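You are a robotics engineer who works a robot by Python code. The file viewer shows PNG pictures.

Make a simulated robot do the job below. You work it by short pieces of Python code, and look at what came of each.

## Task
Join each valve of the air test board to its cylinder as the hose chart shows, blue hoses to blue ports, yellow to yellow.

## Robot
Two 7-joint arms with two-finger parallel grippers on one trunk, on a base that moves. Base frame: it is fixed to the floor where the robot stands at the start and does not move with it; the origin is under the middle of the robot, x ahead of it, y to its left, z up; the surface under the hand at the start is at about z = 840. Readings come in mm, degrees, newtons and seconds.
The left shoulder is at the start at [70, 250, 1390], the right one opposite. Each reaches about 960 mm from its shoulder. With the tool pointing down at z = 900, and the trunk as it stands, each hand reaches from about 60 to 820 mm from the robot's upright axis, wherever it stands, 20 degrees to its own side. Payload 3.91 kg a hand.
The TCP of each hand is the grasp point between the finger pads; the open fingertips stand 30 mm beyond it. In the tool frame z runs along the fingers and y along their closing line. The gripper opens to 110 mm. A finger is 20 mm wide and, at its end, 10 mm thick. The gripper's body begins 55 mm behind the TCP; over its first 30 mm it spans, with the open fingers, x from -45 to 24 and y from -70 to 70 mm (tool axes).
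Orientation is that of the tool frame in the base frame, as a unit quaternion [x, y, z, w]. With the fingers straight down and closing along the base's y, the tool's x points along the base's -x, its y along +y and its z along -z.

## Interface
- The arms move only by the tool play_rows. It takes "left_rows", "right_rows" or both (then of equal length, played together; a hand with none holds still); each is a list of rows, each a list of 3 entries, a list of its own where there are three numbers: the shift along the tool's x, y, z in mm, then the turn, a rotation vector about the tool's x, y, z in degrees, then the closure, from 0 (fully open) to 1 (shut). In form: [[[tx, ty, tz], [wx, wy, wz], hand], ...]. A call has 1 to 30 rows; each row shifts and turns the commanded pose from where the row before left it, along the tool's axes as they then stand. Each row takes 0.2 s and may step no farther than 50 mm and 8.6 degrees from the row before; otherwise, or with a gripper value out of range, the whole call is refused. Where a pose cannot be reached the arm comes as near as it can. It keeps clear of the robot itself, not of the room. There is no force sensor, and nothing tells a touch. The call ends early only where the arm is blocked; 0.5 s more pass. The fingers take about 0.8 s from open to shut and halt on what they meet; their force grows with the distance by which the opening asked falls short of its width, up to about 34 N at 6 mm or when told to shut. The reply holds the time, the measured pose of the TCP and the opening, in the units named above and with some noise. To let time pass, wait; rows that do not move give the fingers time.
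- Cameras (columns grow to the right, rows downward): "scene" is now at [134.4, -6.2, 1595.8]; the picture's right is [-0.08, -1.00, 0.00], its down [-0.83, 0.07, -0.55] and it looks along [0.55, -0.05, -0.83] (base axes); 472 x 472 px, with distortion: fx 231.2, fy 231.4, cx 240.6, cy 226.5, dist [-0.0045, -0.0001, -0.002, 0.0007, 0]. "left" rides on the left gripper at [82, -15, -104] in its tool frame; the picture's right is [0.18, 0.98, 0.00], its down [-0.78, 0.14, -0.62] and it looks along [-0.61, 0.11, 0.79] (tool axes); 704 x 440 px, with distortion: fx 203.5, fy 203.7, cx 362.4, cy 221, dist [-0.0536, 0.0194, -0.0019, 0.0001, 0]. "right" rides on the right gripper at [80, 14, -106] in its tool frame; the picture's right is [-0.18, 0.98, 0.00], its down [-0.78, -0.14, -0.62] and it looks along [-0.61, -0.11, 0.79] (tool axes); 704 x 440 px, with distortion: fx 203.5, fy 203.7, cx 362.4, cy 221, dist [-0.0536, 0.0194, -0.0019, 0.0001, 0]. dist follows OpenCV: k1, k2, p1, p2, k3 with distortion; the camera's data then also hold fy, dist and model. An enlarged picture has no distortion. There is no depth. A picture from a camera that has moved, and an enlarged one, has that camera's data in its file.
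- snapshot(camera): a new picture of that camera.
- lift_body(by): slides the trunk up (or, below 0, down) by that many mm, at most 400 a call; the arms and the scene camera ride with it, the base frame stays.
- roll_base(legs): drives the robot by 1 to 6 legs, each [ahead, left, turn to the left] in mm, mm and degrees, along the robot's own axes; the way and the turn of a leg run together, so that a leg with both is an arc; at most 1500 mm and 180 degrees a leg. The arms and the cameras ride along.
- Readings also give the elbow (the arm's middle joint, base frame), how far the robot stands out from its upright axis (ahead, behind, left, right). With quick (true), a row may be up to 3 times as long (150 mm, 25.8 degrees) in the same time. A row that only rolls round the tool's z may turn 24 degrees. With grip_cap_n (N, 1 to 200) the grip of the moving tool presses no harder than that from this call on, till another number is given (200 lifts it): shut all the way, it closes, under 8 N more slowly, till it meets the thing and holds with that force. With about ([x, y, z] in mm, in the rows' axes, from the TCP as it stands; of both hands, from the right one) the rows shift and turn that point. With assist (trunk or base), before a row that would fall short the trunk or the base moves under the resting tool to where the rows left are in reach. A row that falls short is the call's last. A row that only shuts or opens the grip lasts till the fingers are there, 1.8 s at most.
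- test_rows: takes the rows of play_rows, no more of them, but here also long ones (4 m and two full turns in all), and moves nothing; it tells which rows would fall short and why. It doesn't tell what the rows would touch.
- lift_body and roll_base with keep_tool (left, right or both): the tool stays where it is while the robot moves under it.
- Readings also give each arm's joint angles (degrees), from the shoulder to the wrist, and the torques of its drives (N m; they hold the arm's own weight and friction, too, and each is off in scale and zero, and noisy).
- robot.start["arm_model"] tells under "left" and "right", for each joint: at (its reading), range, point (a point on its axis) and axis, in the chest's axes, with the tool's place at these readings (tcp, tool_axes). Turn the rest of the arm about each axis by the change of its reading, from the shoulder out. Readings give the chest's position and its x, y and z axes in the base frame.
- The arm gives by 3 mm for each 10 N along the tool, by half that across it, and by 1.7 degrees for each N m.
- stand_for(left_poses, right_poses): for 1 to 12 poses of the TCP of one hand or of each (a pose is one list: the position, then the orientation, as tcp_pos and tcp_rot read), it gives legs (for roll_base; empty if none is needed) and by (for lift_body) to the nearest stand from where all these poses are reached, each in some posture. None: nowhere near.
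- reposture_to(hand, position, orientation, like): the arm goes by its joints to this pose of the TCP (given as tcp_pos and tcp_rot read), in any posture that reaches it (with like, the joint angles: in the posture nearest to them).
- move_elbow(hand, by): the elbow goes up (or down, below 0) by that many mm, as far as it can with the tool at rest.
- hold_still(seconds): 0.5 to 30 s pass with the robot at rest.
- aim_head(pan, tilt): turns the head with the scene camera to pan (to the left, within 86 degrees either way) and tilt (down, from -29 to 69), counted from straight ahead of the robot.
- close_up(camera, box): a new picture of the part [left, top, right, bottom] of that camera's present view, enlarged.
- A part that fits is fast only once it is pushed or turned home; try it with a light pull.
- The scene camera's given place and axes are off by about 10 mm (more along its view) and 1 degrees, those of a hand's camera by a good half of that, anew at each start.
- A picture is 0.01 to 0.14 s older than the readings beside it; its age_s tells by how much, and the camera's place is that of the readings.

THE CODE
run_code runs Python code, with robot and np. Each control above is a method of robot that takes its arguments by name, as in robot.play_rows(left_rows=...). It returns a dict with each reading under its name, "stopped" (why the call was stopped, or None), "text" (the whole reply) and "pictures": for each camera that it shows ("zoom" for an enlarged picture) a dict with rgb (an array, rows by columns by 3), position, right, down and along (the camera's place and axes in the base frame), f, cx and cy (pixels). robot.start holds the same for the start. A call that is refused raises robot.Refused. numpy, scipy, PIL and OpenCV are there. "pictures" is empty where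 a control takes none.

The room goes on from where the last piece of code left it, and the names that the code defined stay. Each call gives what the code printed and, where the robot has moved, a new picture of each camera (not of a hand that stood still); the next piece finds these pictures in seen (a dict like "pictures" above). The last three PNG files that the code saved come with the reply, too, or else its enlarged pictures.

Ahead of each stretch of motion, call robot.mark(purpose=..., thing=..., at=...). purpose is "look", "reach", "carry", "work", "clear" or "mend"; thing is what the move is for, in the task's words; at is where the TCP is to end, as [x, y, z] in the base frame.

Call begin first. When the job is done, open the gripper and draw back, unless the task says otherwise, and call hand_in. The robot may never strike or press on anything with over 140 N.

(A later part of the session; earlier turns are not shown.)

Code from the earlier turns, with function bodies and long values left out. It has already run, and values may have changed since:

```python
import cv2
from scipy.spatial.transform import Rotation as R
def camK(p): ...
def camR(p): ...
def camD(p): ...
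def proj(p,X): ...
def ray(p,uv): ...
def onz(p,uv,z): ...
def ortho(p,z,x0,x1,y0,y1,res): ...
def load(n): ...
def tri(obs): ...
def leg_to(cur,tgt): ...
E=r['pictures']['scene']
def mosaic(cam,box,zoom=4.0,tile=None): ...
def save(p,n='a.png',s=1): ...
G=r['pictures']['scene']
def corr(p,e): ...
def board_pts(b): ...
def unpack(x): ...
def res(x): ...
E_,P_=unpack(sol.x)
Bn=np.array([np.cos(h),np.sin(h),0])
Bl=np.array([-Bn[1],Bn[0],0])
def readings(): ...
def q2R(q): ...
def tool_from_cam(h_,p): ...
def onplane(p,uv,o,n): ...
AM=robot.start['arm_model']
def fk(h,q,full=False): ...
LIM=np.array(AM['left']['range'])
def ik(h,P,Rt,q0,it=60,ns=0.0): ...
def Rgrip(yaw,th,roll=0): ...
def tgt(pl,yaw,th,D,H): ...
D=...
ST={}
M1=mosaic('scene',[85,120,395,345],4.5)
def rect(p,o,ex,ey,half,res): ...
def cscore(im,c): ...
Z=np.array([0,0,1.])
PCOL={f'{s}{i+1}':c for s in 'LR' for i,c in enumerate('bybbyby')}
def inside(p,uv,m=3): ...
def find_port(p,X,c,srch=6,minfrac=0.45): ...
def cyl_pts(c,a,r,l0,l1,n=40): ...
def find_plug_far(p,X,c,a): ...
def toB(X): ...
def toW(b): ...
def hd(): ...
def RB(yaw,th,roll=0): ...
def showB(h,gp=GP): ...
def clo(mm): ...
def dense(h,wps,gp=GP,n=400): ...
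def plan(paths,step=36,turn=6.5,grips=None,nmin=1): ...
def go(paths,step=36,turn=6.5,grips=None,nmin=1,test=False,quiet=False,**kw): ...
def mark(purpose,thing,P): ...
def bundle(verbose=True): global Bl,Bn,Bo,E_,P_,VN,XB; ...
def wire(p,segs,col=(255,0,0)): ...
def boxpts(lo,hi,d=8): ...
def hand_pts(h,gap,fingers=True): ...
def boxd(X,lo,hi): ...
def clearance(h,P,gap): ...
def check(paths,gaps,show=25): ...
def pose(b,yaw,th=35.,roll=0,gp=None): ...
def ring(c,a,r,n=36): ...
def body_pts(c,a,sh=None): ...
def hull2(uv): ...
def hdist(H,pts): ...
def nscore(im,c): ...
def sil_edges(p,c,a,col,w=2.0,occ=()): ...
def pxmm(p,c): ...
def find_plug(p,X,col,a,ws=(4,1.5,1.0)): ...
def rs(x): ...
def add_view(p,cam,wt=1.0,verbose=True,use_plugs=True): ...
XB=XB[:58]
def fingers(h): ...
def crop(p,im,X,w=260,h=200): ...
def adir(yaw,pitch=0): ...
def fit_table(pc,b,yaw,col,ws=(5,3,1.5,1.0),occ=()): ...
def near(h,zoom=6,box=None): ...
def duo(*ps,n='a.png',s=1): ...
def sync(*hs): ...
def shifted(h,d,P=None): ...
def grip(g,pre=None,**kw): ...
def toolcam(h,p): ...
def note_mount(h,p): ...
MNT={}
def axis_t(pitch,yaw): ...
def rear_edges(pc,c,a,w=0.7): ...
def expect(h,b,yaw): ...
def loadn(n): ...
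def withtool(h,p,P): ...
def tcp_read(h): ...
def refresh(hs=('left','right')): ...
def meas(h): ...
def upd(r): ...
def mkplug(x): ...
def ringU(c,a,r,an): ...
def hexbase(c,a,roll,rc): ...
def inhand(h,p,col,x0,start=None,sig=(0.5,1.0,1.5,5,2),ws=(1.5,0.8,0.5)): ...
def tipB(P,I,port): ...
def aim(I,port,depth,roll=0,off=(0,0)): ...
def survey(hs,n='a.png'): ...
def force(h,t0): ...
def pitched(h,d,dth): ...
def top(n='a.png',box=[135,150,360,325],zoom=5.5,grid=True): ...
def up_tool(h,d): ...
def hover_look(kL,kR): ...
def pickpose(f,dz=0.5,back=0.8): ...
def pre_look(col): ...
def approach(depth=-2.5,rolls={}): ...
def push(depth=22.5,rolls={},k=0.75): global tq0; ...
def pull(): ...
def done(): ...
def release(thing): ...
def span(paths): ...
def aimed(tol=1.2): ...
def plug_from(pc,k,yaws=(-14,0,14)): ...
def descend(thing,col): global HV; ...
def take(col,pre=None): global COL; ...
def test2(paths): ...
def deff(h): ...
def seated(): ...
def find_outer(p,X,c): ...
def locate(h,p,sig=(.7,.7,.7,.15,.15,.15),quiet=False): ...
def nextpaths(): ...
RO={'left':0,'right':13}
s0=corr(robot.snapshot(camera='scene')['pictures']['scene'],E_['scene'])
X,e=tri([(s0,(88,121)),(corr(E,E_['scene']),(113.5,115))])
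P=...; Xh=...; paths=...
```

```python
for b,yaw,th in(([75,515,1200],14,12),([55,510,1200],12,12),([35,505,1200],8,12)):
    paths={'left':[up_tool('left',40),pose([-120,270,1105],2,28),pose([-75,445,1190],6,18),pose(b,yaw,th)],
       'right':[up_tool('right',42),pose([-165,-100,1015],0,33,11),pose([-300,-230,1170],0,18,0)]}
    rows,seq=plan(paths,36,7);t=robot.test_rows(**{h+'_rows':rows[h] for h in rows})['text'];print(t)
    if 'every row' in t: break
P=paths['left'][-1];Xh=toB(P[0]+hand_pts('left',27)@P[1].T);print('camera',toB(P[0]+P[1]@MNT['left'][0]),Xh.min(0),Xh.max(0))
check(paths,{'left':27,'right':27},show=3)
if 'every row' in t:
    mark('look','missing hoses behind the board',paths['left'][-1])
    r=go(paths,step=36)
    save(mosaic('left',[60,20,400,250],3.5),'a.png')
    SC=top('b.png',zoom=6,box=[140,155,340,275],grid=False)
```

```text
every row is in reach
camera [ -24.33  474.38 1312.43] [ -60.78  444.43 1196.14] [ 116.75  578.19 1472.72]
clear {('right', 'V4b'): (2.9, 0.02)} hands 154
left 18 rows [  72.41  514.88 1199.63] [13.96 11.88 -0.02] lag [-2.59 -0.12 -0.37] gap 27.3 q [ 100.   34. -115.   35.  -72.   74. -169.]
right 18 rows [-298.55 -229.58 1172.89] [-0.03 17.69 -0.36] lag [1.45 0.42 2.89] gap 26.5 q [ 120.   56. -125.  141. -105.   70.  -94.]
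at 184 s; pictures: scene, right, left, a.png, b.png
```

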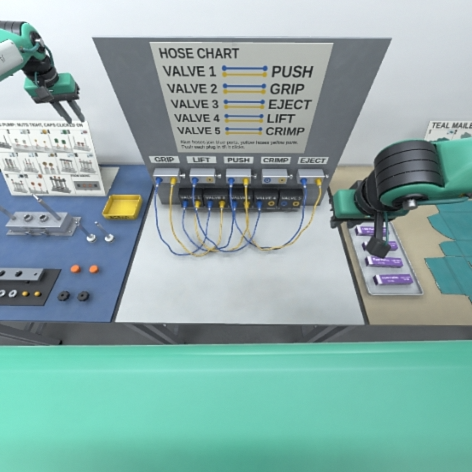

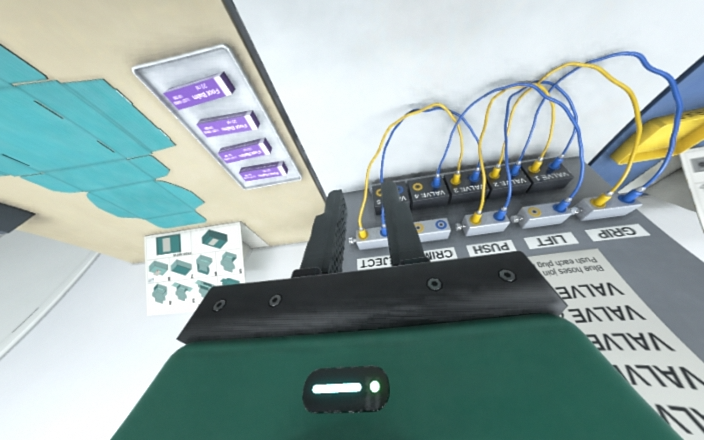

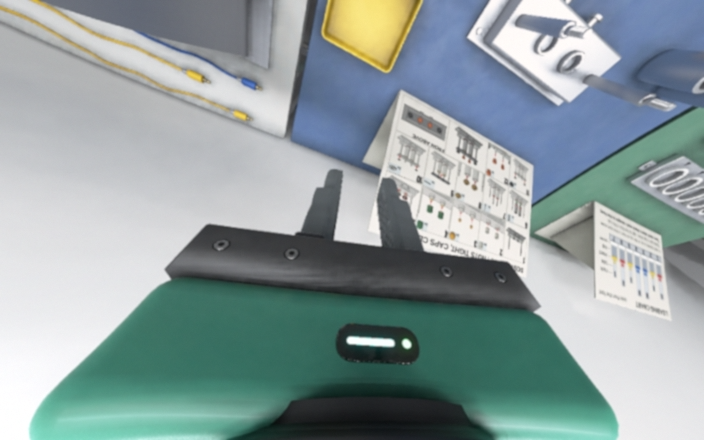

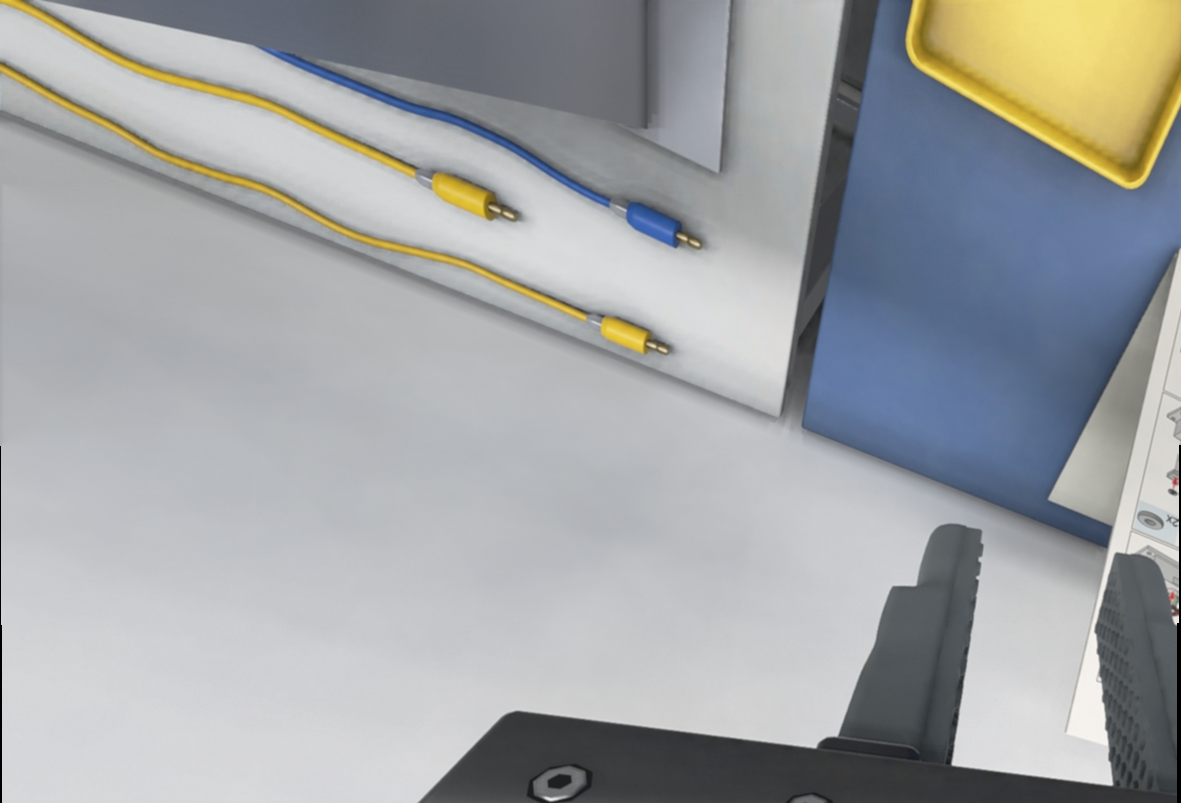

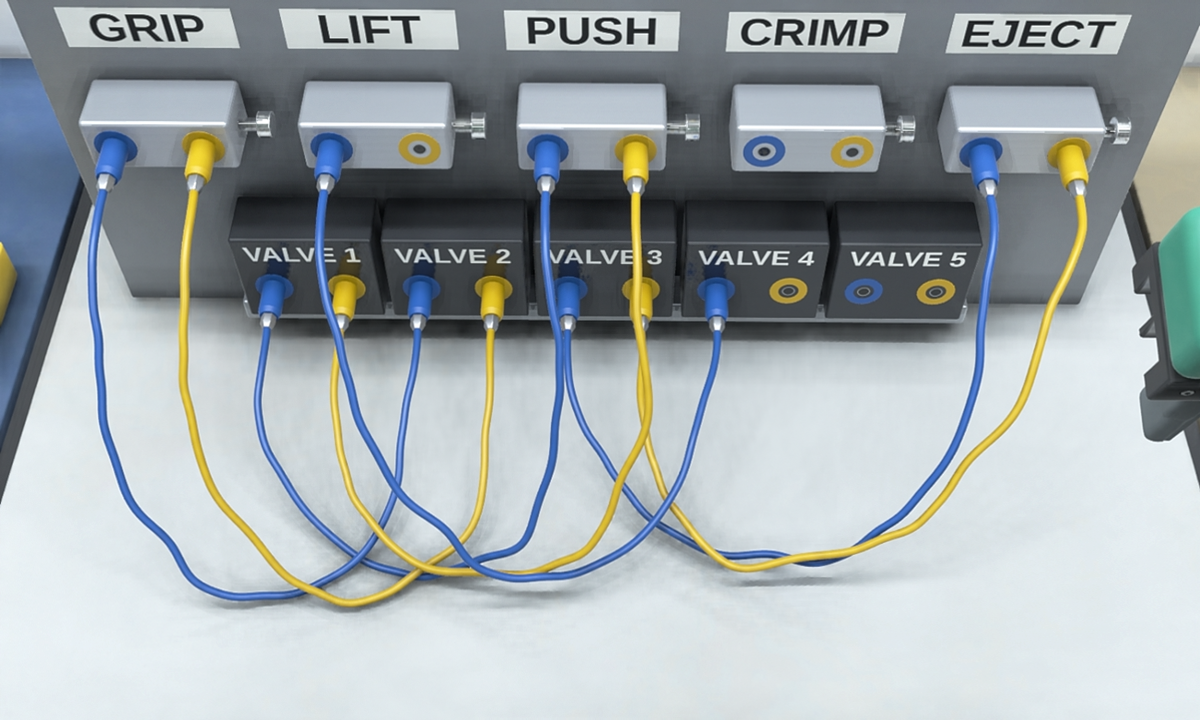

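```python
MB=mosaic('left',[0,0,400,200],3);pcB=corr(MB,E_['left']);save(MB,'a.png')
def orthoB(pc,z,U0,U1,v0,v1,res):
    Us=np.arange(U1,U0,-res);vs=np.arange(v1,v0,-res);A,B_=np.meshgrid(Us,vs,indexing='ij')
    uv=proj(pc,toW(np.stack([A.ravel(),B_.ravel(),np.full(A.size,z)],1))).astype(np.float32)
    im=cv2.remap(pc['rgb'],uv[:,0].reshape(A.shape),uv[:,1].reshape(A.shape),cv2.INTER_CUBIC)
    for U in range(int(np.ceil(U0/50))*50,int(U1),50):
        for v in range(int(np.ceil(v0/50))*50,int(v1),50):
            q=(int((v1-v)/res),int((U1-U)/res));cv2.drawMarker(im,q,(255,0,0),cv2.MARKER_CROSS,7,1)
            if v%100==0 and U%100==0: cv2.putText(im,f'{U},{v}',(q[0]+3,q[1]-3),cv2.FONT_HERSHEY_SIMPLEX,0.4,(255,0,0),1,cv2.LINE_AA)
    return im
save(orthoB(pcB,844,-60,360,-150,720,0.65),'b.png')
```

```text
at 184 s; pictures: a.png, b.png
```

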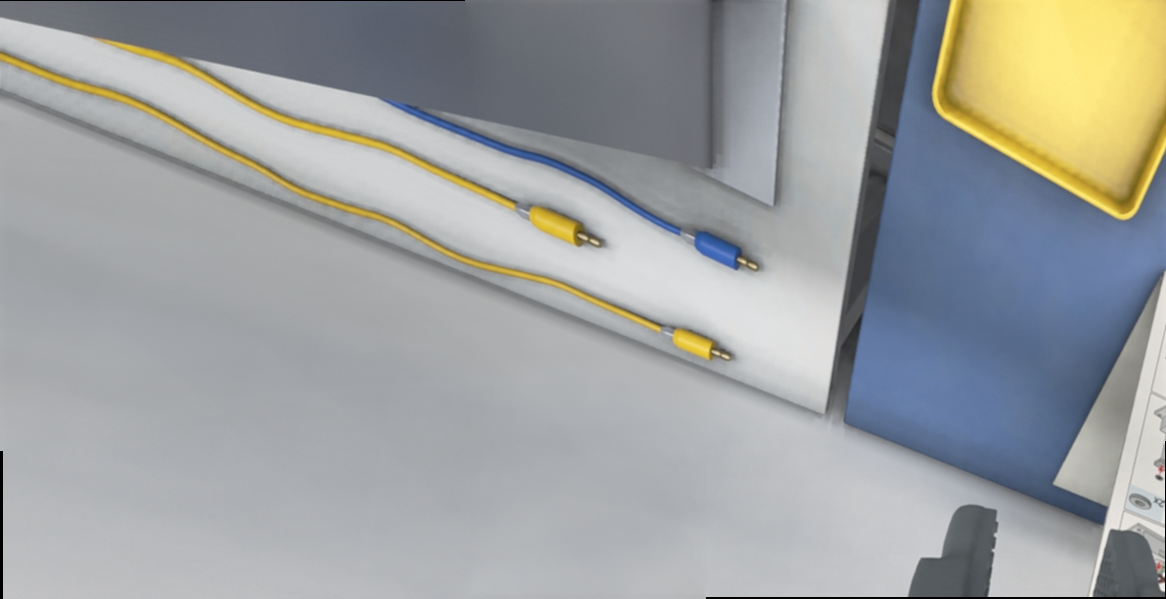

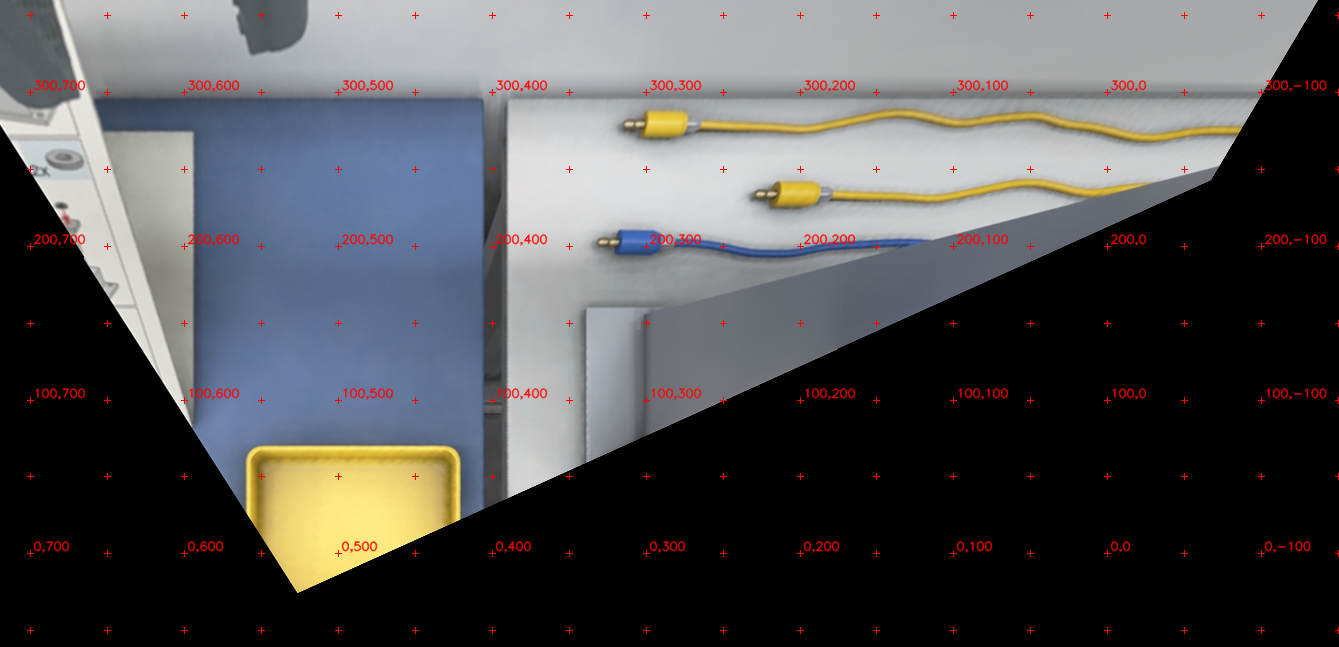

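```python
BK={}
for k,uv,c in(('B8',(717,250),'b'),('Y9',(556,226),'y'),('Y10',(693,344),'y')):
    b=toB(onz(pcB,uv,XB[29])[0]);f=fit_table(pcB,b,90,c);BK[k]=f;PCOL[k]=c;print(k,f[0].round(1),round(f[1],1),f[2],round(f[3],2))
for uv in[(825,412),(845,422),(773,205),(712,168),(1057,484)]: print(uv,toB(onz(pcB,uv,841)[0]))
for uv in[(712,168),(385,98),(100,40),(5,19)]: print('stay',toB(onplane(pcB,uv,toW([0,300,0]),Bl)[0]))
Lh=loadn('064_left');save(Lh['rgb'][0:300,0:300],'a.png',3.5)
Dc,Gc=corr(D,E_['scene']),corr(G,E_['scene'])
# room corner: a vertical edge seen from two stands
def bearing(p,uv): d=ray(p,uv)[0];return toB(p['position'])[:2],np.array([d@Bn,d@Bl])
o1,d1=bearing(Dc,(215,100));o2,d2=bearing(Gc,(380,100));t=np.linalg.solve(np.c_[d1,-d2],o2-o1);print('corner',o1+d1*t[0])
duo(cv2.resize(D['rgb'][60:220,170:330],None,fx=4,fy=4),cv2.resize(G['rgb'][60:220,320:472],None,fx=4,fy=4),n='b.png')
```

```text
B8 [200.7 306.9 848.2] 89.9 71 0.23
Y9 [231.7 206.  848.2] 90.2 71 0.1
Y10 [276.8 290.4 848.2] 89.9 72 0.07
(825, 412) [295.5 390.1 841. ]
(845, 422) [297.42 407.28 841.  ]
(773, 205) [160.6  338.39 841.  ]
(712, 168) [156.54 300.72 841.  ]
(1057, 484) [274.87 599.64 841.  ]
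stay [157.24 300.   839.07]
stay [  91.67  300.   1081.85]
stay [  73.98  300.   1149.32]
stay [  70.12  300.   1163.05]
Traceback (most recent call last):
  File "code104", line 8, in <module>
    Dc,Gc=corr(D,E_['scene']),corr(G,E_['scene'])
          ~~~~^^^^^^^^^^^^^^^
  File "code19", line 22, in corr
    q=dict(p);Rc=camR(p)
TypeError: 'int' object is not iterable
at 184 s; pictures: a.png
```

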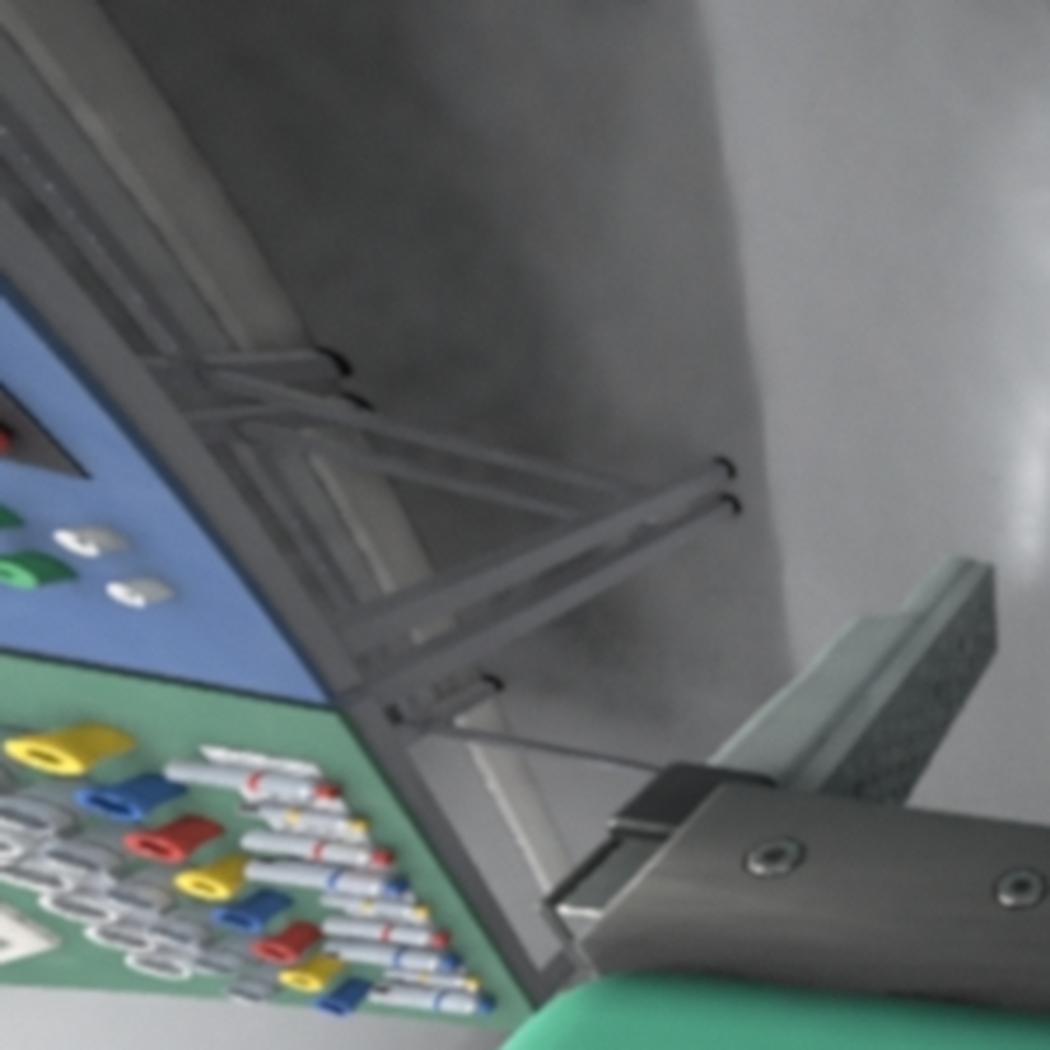

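```python
Lc=corr(Lh,E_['left'])
for uv in[(130,50),(215,185),(300,320),(410,540),(530,830)]: print('skirting foot',toB(onz(Lc,np.array(uv)/3.5,0)[0]))
for uv in[(335,362),(722,468)]: print('leg',toB(onz(Lc,np.array(uv)/3.5,0)[0]))
D_=loadn('026_scene');print(D_['along'])
Dc,Gc=corr(D_,E_['scene']),corr(G,E_['scene'])
def bearing(p,uv): d=ray(p,uv)[0];return toB(p['position'])[:2],np.array([d@Bn,d@Bl])
for uvD,uvG,lab in(((215,100),(380.5,100),'corner'),):
    o1,d1=bearing(Dc,uvD);o2,d2=bearing(Gc,uvG);t=np.linalg.solve(np.c_[d1,-d2],o2-o1);print(lab,o1+d1*t[0])
Ec=corr(E,E_['scene'])
for uv in[(175,325),(186,325),(293,326),(304,326)]: print('front leg',toB(onz(Ec,uv,0)[0]))
print('table edge',toB(onz(corr(M1,E_['scene']),[(140,908),(1256,916)],841)))
for n in('000_left','000_right','033_left','033_right','064_right'):
    pass
save(mosaic('left',[200,60,380,170],5),'a.png')
```

```text
skirting foot [291.14 764.89   0.  ]
skirting foot [296.25 903.14   0.  ]
skirting foot [ 290.87 1078.12    0.  ]
skirting foot [ 304.1  1489.56    0.  ]
skirting foot [ 360.2  2400.46    0.  ]
leg [ 272.   1136.96    0.  ]
leg [-385.34 1137.39    0.  ]
[ 0.07  0.92 -0.38]
corner [ 269.17 3200.91]
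front leg [-396.78  431.81    0.  ]
front leg [-395.67  358.01    0.  ]
front leg [-392.73 -358.44    0.  ]
front leg [-391.91 -431.98    0.  ]
table edge [[-440.4   385.97  841.  ]
 [-438.86 -386.98  841.  ]]
at 184 s; pictures: a.png
```

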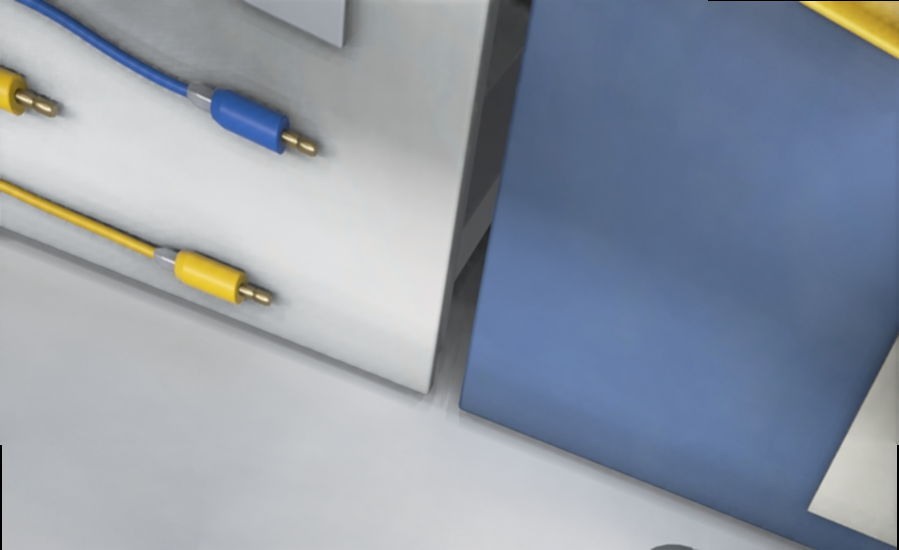

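```python
GPF=np.array([-1.8,0,27.8])
def chest_frame(U,v,psi,H):
    Rc=R.from_euler('z',hd()+psi,degrees=True).as_matrix();return toW([U,v,H])+Rc@[5,0,0],Rc
def ikW(h,P,ch,q0,ns=0.3,it=50):
    q,e,m=ik(h,ch[1].T@(P[0]-ch[0]),ch[1].T@P[1],q0,it=it,ns=ns);pts=fk(h,q,True)[2]@ch[1].T+ch[0]
    return q,e,m,toB(pts[1]),toB(pts[3]),toB(pts[5])
def stay_d(X):
    u=np.clip(157-(X[:,2]-841)*0.272,50,157);du=np.maximum(np.maximum(X[:,0]-u,45-X[:,0]),0);dv=np.maximum(np.maximum(X[:,1]-301,292-X[:,1]),0);dz=np.maximum(X[:,2]-1235,0)
    return np.sqrt((du*0.965)**2+dv**2+dz**2)
def arm_clear(sh,el,wr):
    t=np.linspace(0,1,25)[:,None];X=np.vstack([el+(wr-el)*t,sh+(el-sh)*t]);rad=np.r_[np.linspace(68,52,25),np.full(25,75)]
    return {'board':(boxd(X,[39,-338,841],[52,338,1420])-rad).min(),'stay':(stay_d(X)-rad).min(),'cyl':(boxd(X,[-200,-338,841],[40,312,1045])-rad).min(),
            'pump':(boxd(X,[-420,470,841],[-60,1100,985])-rad).min(),'card':(boxd(X,[80,595,841],[280,1000,1130])-rad).min(),'table':(X[:,2]-841-rad).min()}
tests={'B8':pose([200,307,848.7],90,-35,0,GPF),'Y9':pose([232,206,848.7],90,-45,0,GPF),'Y10':pose([240,290,848.7],90,-35,0,GPF),'high':pose([120,470,1480],90,-35,0,GPF),'touch':pose([-325,-190,1420],90,-35,0,GPF),'rel':pose([-325,260,849],90,-35,0,GPF)}
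for st in((-700,590,-60,1180),(-700,590,-60,1250),(-700,580,-75,1230),(-680,620,-75,1250)):
    print('stand',st)
    for k,P in tests.items():
        ch=chest_frame(*st[:3],st[3] if k in('B8','Y9','Y10') else 1450)
        best=None
        for q0 in([90,70,-100,35,-90,60,-90],[60,80,-60,90,-60,70,-90],[100,50,-100,100,-60,60,-20]):
            o=ikW('left',P,ch,q0)
            if best is None or (o[1]<1,o[2])>(best[1]<1,best[2]): best=o
        q,e,m,sh,el,wr=best
        print('  ',k,q.round(),'err',round(e),'margin',round(m),'el',el.round(),{a:round(b) for a,b in arm_clear(sh,el,wr).items() if b<70})
```

```text
stand (-700, 590, -60, 1180)
   B8 [ 65.  66. -76.  55. -65.  53. -54.] err 0 margin 53 el [ -56.  686. 1110.] {'pump': 50, 'card': -29}
   Y9 [ 69.  46. -73.  23. -54.  57. -72.] err 0 margin 21 el [ -73.  553. 1084.] {'board': 56, 'stay': 59, 'pump': 24, 'card': 54}
   Y10 [ 69.  57. -76.  36. -62.  59. -63.] err 0 margin 34 el [ -57.  622. 1101.] {'pump': 41, 'card': -6}
   high [102.  88. -69.  82. -74.  93. -31.] err 0 margin 22 el [ -89.  829. 1464.] {}
   touch [101.  -3. -88.  35. -90.  66.  10.] err 0 margin 20 el [-288.  296. 1532.] {}
   rel [  -5.   27.  -32.  102. -163.   49.    5.] err 0 margin 1 el [-306.  749. 1088.] {'pump': 1}
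stand (-700, 590, -60, 1250)
   B8 [ 59.  61. -76.  47. -60.  50. -61.] err 0 margin 45 el [ -61.  664. 1148.] {'card': -18}
   Y9 [ 60.  43. -57.  21. -63.  55. -76.] err 19 margin 19 el [ -88.  549. 1111.] {'board': 49, 'stay': 53, 'pump': 45, 'card': 65}
   Y10 [ 64.  49. -75.  23. -57.  58. -73.] err 0 margin 21 el [ -71.  583. 1137.] {'card': 21}
   high [102.  88. -69.  82. -74.  93. -31.] err 0 margin 22 el [ -89.  829. 1464.] {}
   touch [101.  -3. -88.  35. -90.  66.  10.] err 0 margin 20 el [-288.  296. 1532.] {}
   rel [  -5.   27.  -32.  102. -163.   49.    5.] err 0 margin 1 el [-306.  749. 1088.] {'pump': 1}
stand (-700, 580, -75, 1230)
   B8 [ 47.  86. -79.  60. -37.  42. -70.] err 0 margin 58 el [ -47.  645. 1202.] {'card': -16}
   Y9 [ 52.  71. -76.  37. -31.  48. -80.] err 0 margin 35 el [ -51.  555. 1142.] {'board': 61, 'stay': 63, 'card': 44}
   Y10 [ 50.  79. -77.  44. -39.  50. -73.] err 0 margin 42 el [ -45.  602. 1171.] {'card': 1}
   high [ 65. 120. -51.  84. -55.  83. -43.] err 0 margin 27 el [-141.  828. 1540.] {}
   touch [103.  27. -90.  65. -96.  68.  26.] err 0 margin 47 el [-193.  273. 1533.] {}
   rel [ -25.   13.   -0.  109. -161.   49.  -14.] err 0 margin 3 el [-395.  742. 1089.] {'pump': 2}
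stand (-680, 620, -75, 1250)
   B8 [ 47.  82. -78.  61. -42.  39. -65.] err 0 margin 59 el [ -26.  665. 1205.] {'card': -33}
   Y9 [ 52.  66. -75.  37. -34.  45. -77.] err 0 margin 35 el [ -36.  571. 1147.] {'board': 70, 'stay': 67, 'card': 27}
   Y10 [ 50.  75. -77.  45. -42.  47. -69.] err 0 margin 43 el [ -27.  623. 1178.] {'card': -19}
   high [ 67. 117. -49.  88. -59.  82. -35.] err 0 margin 30 el [-107.  854. 1526.] {}
   touch [102.  19. -90.  53. -95.  67.  22.] err 0 margin 42 el [-217.  282. 1533.] {}
   rel [ -16.   29.  -21.  107. -164.   47.   15.] err 38 margin 0 el [-260.  740. 1105.] {'pump': 6}
at 184 s; pictures: none, as the robot has not moved
```

```python
import inspect
s=robot.snapshot(camera='scene')['pictures']['scene'];save(s,'a.png',2)
ml=mosaic('left',[0,0,704,440],2.2);save(ml,'b.png')
print(ml['rgb'].shape)
```

```text
(968, 1514, 3)
at 184 s; pictures: a.png, b.png
```

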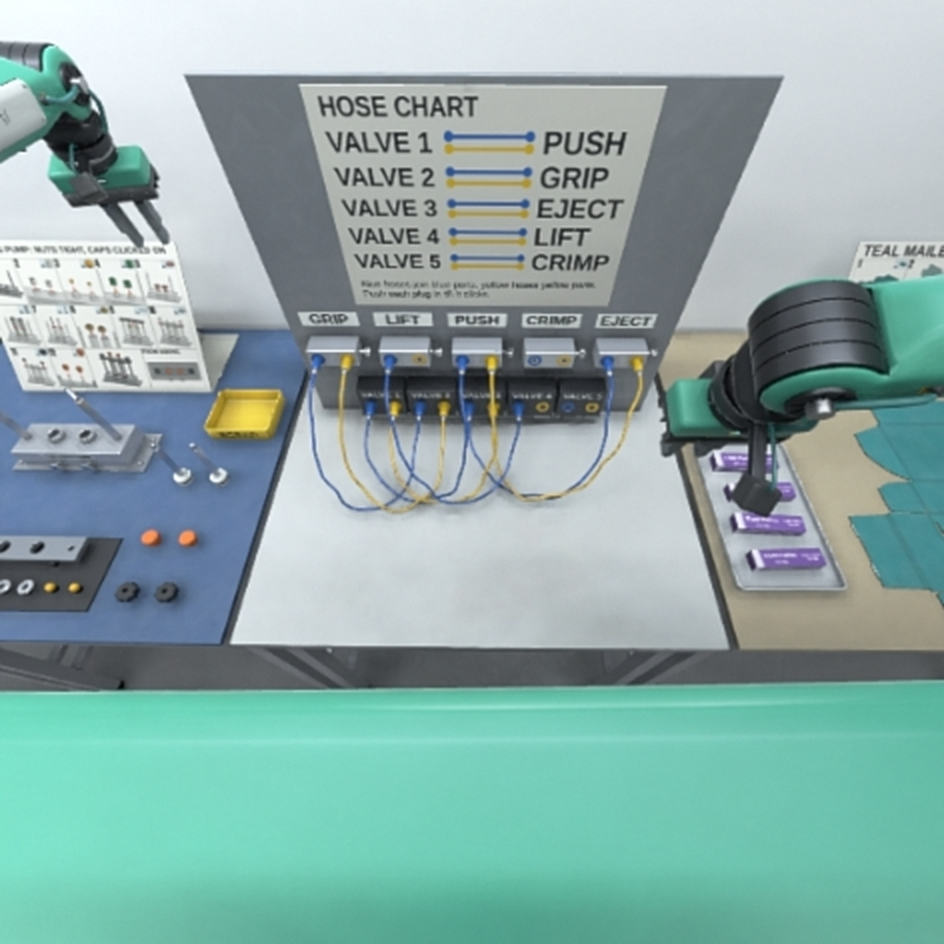

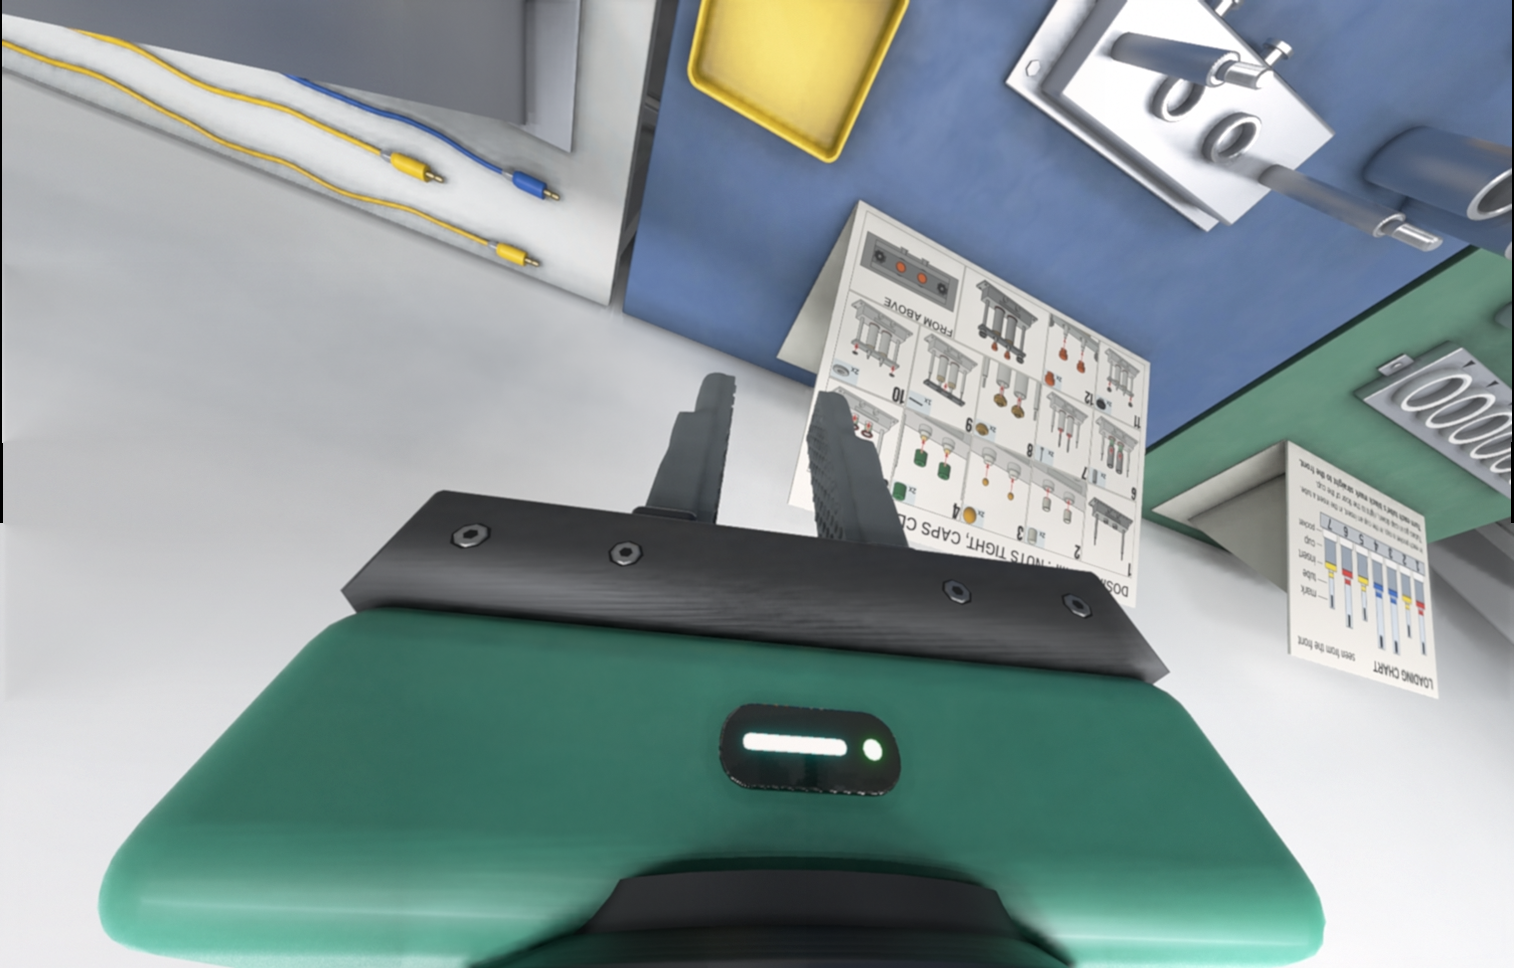

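```python
print(AM['left'])
p,Rq,pts,axs=fk('left',ST['left_joint angles'],True)
print(np.linalg.norm(np.diff(np.vstack([pts,p]),axis=0),axis=1).round(1))
rs=ST['robot x, y, heading'];print(toB([rs[0],rs[1],0]),rs[2]-hd())
# ortho view of the rear area
pc=corr(ml,E_['left']);save(orthoB(pc,843,-150,340,-100,800,0.6),'a.png')
sc=corr(mosaic('scene',[0,90,240,340],4),E_['scene']);save(orthoB(sc,841,-480,340,100,1000,0.7),'b.png')
```

```text
{'at': [99.82, 49.01, -71.97, 95.81, -80.32, 114.35, -130.0], 'range': [[-66.0, 170.0], [-23.0, 147.0], [-147.0, 147.0], [2.0, 144.0], [-164.0, 164.0], [-115.0, 115.0], [-172.0, 172.0]], 'point': [[65.3, 174.2, 0.6], [65.3, 249.8, 0.6], [142.8, 340.4, 14.3], [336.7, 539.3, 54.9], [420.0, 470.5, 107.2], [567.0, 295.2, 211.8], [567.4, 295.1, 156.8]], 'axis': [[0.0, -1.0, -0.0001], [-0.1739, -0.0001, 0.9848], [-0.6459, -0.7549, -0.1142], [0.3954, -0.2028, -0.8958], [-0.5843, 0.6969, -0.4157], [0.7651, 0.644, 0.0043], [-0.0057, 0.0002, 1.0]], 'slides': [False, False, False, False, False, False, False], 'tcp': [568.1, 295.1, 21.8], 'tool_axes': [[-1.0, -0.0015, -0.0057], [-0.0015, 1.0, -0.0002], [0.0057, -0.0002, -1.0]]}
[ 75.6 120.  280.7 120.  251.6  55.  135. ]
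[-738.65   -2.3     0.  ] 1.0961483848731497
at 184 s; pictures: a.png, b.png
```

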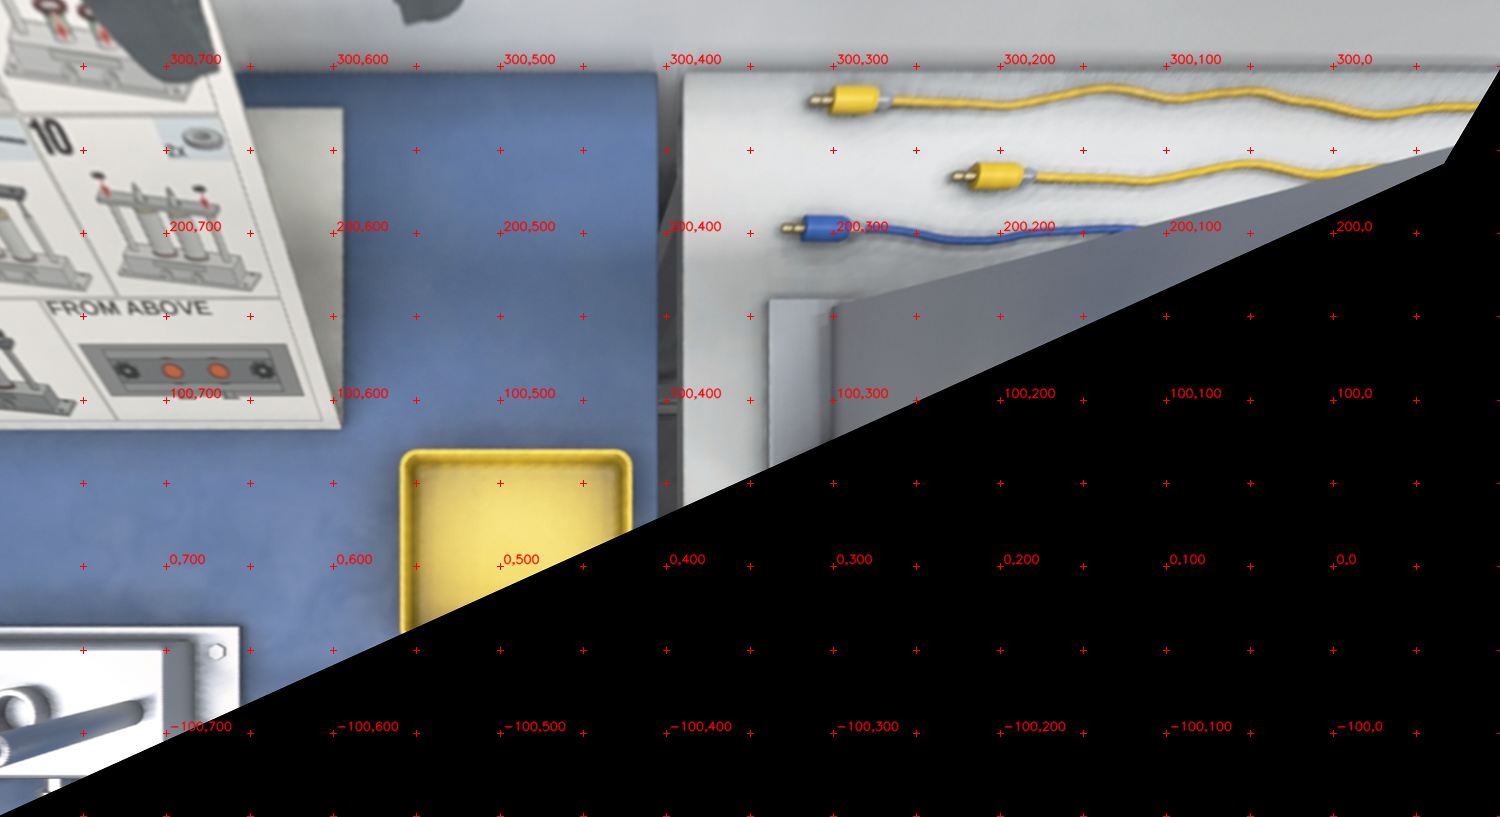

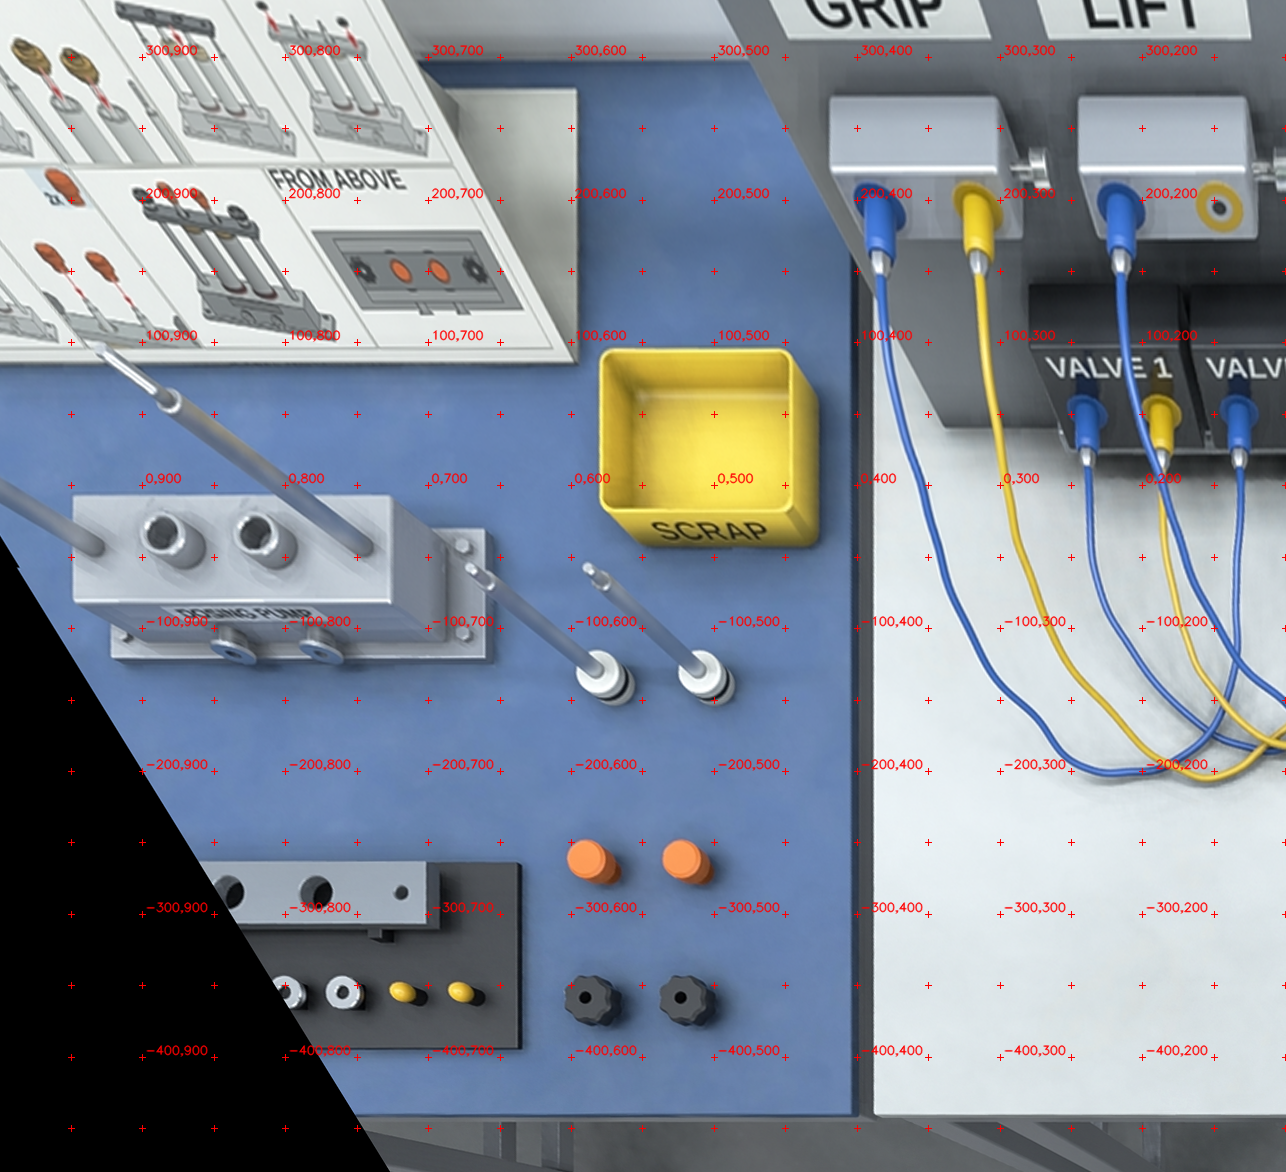

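```python
def _rot(a,t): 
    a=np.asarray(a);K=np.array([[0,-a[2],a[1]],[a[2],0,-a[0]],[-a[1],a[0],0]]);return np.eye(3)+np.sin(t)*K+(1-np.cos(t))*K@K
def _sp1(a,u,v):
    u=u-a*(a@u);v=v-a*(a@v);return np.arctan2(a@np.cross(u,v),u@v)
def _dec(a1,a2,a3,M):
    u=a3;v=M@a3;c=a1@a2;al=(c*(a2@u)-a1@v)/(c*c-1);be=(c*(a1@v)-a2@u)/(c*c-1);n=np.cross(a1,a2)
    g2=(1-al*al-be*be-2*al*be*c)/(n@n);out=[]
    for s in(1,-1):
        z=al*a1+be*a2+s*np.sqrt(max(g2,0))*n;t2=_sp1(a2,u,z);t1=_sp1(a1,z,v)
        N_=(_rot(a1,t1)@_rot(a2,t2)).T@M;w=a2-a3*(a3@a2);out.append((t1,t2,_sp1(a3,w,N_@w)))
    return out
def _frame(a,b):
    a=a/np.linalg.norm(a);n=b-a*(a@b);n/=np.linalg.norm(n);return np.c_[a,n,np.cross(a,n)]
ARM={}
for h in('left','right'):
    m=AM[h];ax=np.array(m['axis']);ax/=np.linalg.norm(ax,axis=1)[:,None];pt=np.array(m['point']);T0=np.array(m['tool_axes']).T
    ARM[h]=dict(ax=ax,S=pt[1],E=pt[3],W=pt[5],at=np.array(m['at']),T0=T0,wo=T0.T@(pt[5]-np.array(m['tcp'])),l1=np.linalg.norm(pt[3]-pt[1]),l2=np.linalg.norm(pt[5]-pt[3]))
    a=ARM[h];print(h,a['l1'],a['l2'],a['wo'].round(1),np.degrees(np.arccos((pt[3]-pt[1])@(pt[5]-pt[3])/a['l1']/a['l2'])),a['at'][3])
def aik(h,P,ch,sw):
    """all joint solutions for swivel angle sw (0 = elbow up, + = outward); returns [(q,margin)], shoulder, elbow, wrist in board frame"""
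    a=ARM[h];p=ch[1].T@(P[0]-ch[0]);Rt=ch[1].T@P[1];W=p+Rt@a['wo'];d=W-a['S'];L=np.linalg.norm(d);l1,l2=a['l1'],a['l2']
    if L>l1+l2-0.5: return [],None,None,None
    e=d/L;x=(l1*l1-l2*l2+L*L)/(2*L);r=np.sqrt(max(l1*l1-x*x,0));up=Z-e*e[2];up/=np.linalg.norm(up);sd=np.cross(up,e)*(1 if h=='left' else -1)
    El=a['S']+e*x+r*(up*np.cos(np.radians(sw))+sd*np.sin(np.radians(sw)))
    q4=np.degrees(np.arccos(np.clip((El-a['S'])@(W-El)/l1/l2,-1,1)));ax=a['ax']
    R3=_frame(El-a['S'],W-El)@_frame(a['E']-a['S'],a['W']-a['E']).T
    R4=R3@_rot(ax[3],np.radians(q4-a['at'][3]));M=R4.T@Rt@a['T0'].T;out=[]
    for s in _dec(ax[0],ax[1],ax[2],R3):
        for w in _dec(ax[4],ax[5],ax[6],M):
            q=a['at']+np.degrees(np.r_[s,0,w]);q[3]=q4;mid=LIM.mean(1);q=(q-mid+180)%360-180+mid
            out.append((q,float(np.min(np.minimum(q-LIM[:,0],LIM[:,1]-q)))))
    f=lambda X:toB(ch[0]+ch[1]@X)
    return out,f(a['S']),f(El),f(W)
def chest_now(): return np.array(ST['chest position']),np.array(ST['chest axes']).T
def swivel(h):
    a=ARM[h];pts=fk(h,ST[h+'_joint angles'],True)[2];d=pts[5]-a['S'];e=d/np.linalg.norm(d);up=Z-e*e[2];up/=np.linalg.norm(up);sd=np.cross(up,e)*(1 if h=='left' else -1);v=pts[3]-a['S']
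    return np.degrees(np.arctan2(v@sd,v@up))
for h in('left','right'):
    sw=swivel(h);o=aik(h,meas(h),chest_now(),sw);print(h,sw,[(q.round(),round(m)) for q,m in o[0]],o[1:],ST[h+'_joint angles'])
print(AM['right']['range'])
```

```text
left 400.5205363024472 370.4598628731593 [   0.     0.1 -190. ] 89.8624762034714 95.81
right 400.5492978398539 370.55581226044745 [  -0.    -0.1 -190. ] 107.8048361612432 113.75
left 69.3849890416992 [(array([  99.,   33., -114.,   26.,  110.,  -76.,    4.]), 24), (array([  99.,   33., -114.,   26.,  -70.,   76., -176.]), -4), (array([-81., 147.,  66.,  26., 110., -76.,   4.]), -15), (array([ -81.,  147.,   66.,   26.,  -70.,   76., -176.]), -15)] (array([-675.42,  248.49, 1389.29]), array([-336.35,  457.32, 1432.18]), array([  30.59,  504.65, 1413.23])) [99.6, 34.3, -114.7, 34.8, -72.1, 73.8, -168.7]
right 71.55948192007963 [(array([ 120.,   56., -125.,  134.,   77.,  -68.,   79.]), 10), (array([ 120.,   56., -125.,  134., -103.,   68., -101.]), 10), (array([-60., 124.,  55., 134.,  77., -68.,  79.]), 6), (array([ -60.,  124.,   55.,  134., -103.,   68., -101.]), 6)] (array([-665.21, -251.41, 1389.29]), array([-447.55, -570.42, 1495.62]), array([-362.99, -228.34, 1380.97])) [120.2, 56.4, -124.9, 140.7, -105.3, 70.0, -93.8]
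[[-66.0, 170.0], [-23.0, 147.0], [-147.0, 147.0], [2.0, 144.0], [-164.0, 164.0], [-115.0, 115.0], [-172.0, 172.0]]
at 184 s; pictures: none, as the robot has not moved
```

```python
src=inspect.getsource(aik).replace("-1,1)));ax=a['ax']","-1,1)))+5.948;ax=a['ax']");exec(src)
for h in('left','right'):
    sw=swivel(h);o=aik(h,meas(h),chest_now(),sw);print(h,round(sw),[(q.round(),round(m)) for q,m in o[0][:2]],ST[h+'_joint angles'])
# card apex: triangulate its right top corner from both cameras
scf=corr(mosaic('scene',[0,90,130,220],5),E_['scene']);save(scf,'a.png')
plf=corr(mosaic('left',[330,80,560,300],3),E_['left']);save(plf,'b.png')
```

```text
left 69 [(array([  99.,   33., -114.,   32.,  108.,  -74.,   10.]), 30), (array([  99.,   33., -114.,   32.,  -72.,   74., -170.]), 2)] [99.6, 34.3, -114.7, 34.8, -72.1, 73.8, -168.7]
right 72 [(array([ 120.,   56., -125.,  140.,   75.,  -70.,   86.]), 4), (array([ 120.,   56., -125.,  140., -105.,   70.,  -94.]), 4)] [120.2, 56.4, -124.9, 140.7, -105.3, 70.0, -93.8]
at 184 s; pictures: a.png, b.png
```

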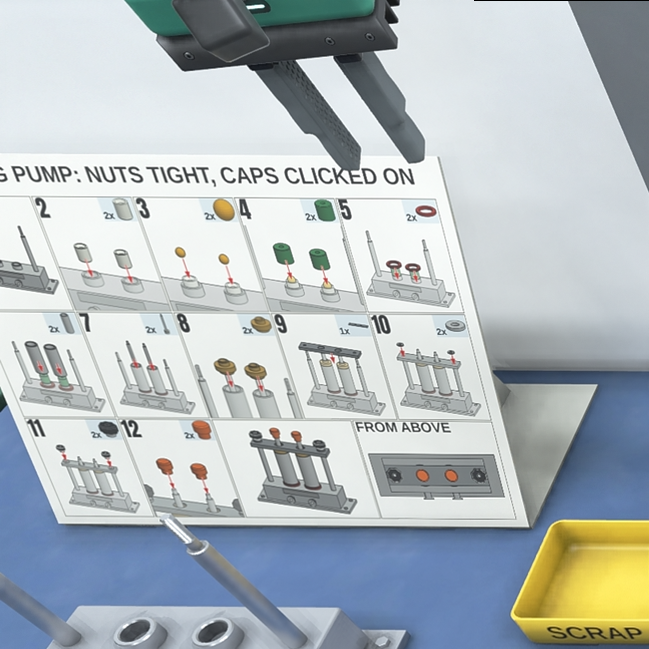

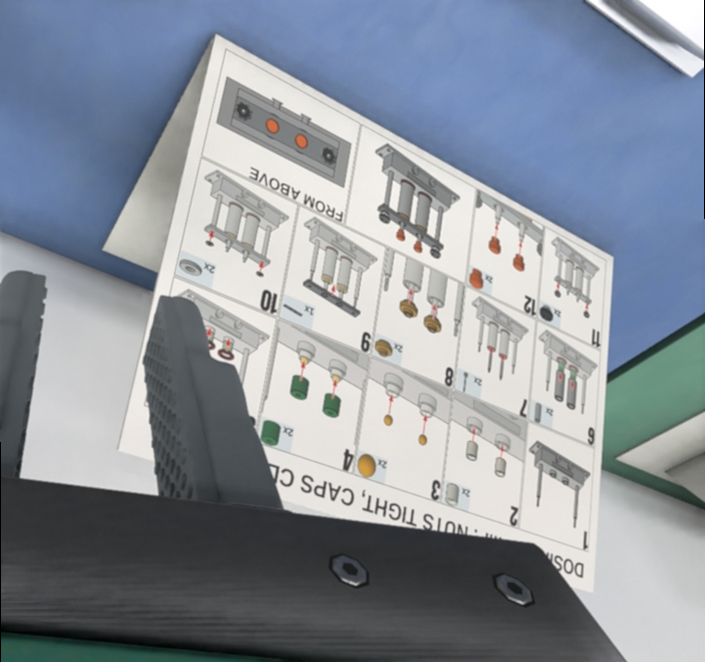

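```python
def tri2(obs):
    A=np.zeros((3,3));b=np.zeros(3)
    for pc,uv in obs:
        d=pc['along']+pc['right']*(uv[0]-pc['cx'])/pc['f']+pc['down']*(uv[1]-pc['cy'])/pc['f'];d/=np.linalg.norm(d);M=np.eye(3)-np.outer(d,d);A+=M;b+=M@pc['position']
    return toB(np.linalg.solve(A,b))
print(tri2([(scf,(439,156)),(plf,(118,450))]),tri2([(scf,(529,527)),(plf,(216,35))]),tri2([(scf,(597,385)),(plf,(103,248))]))
```

```text
[ 238.69  597.81 1101.29] [ 83.52 595.96 844.05] [273.77 595.22 842.78]
at 184 s; pictures: none, as the robot has not moved
```

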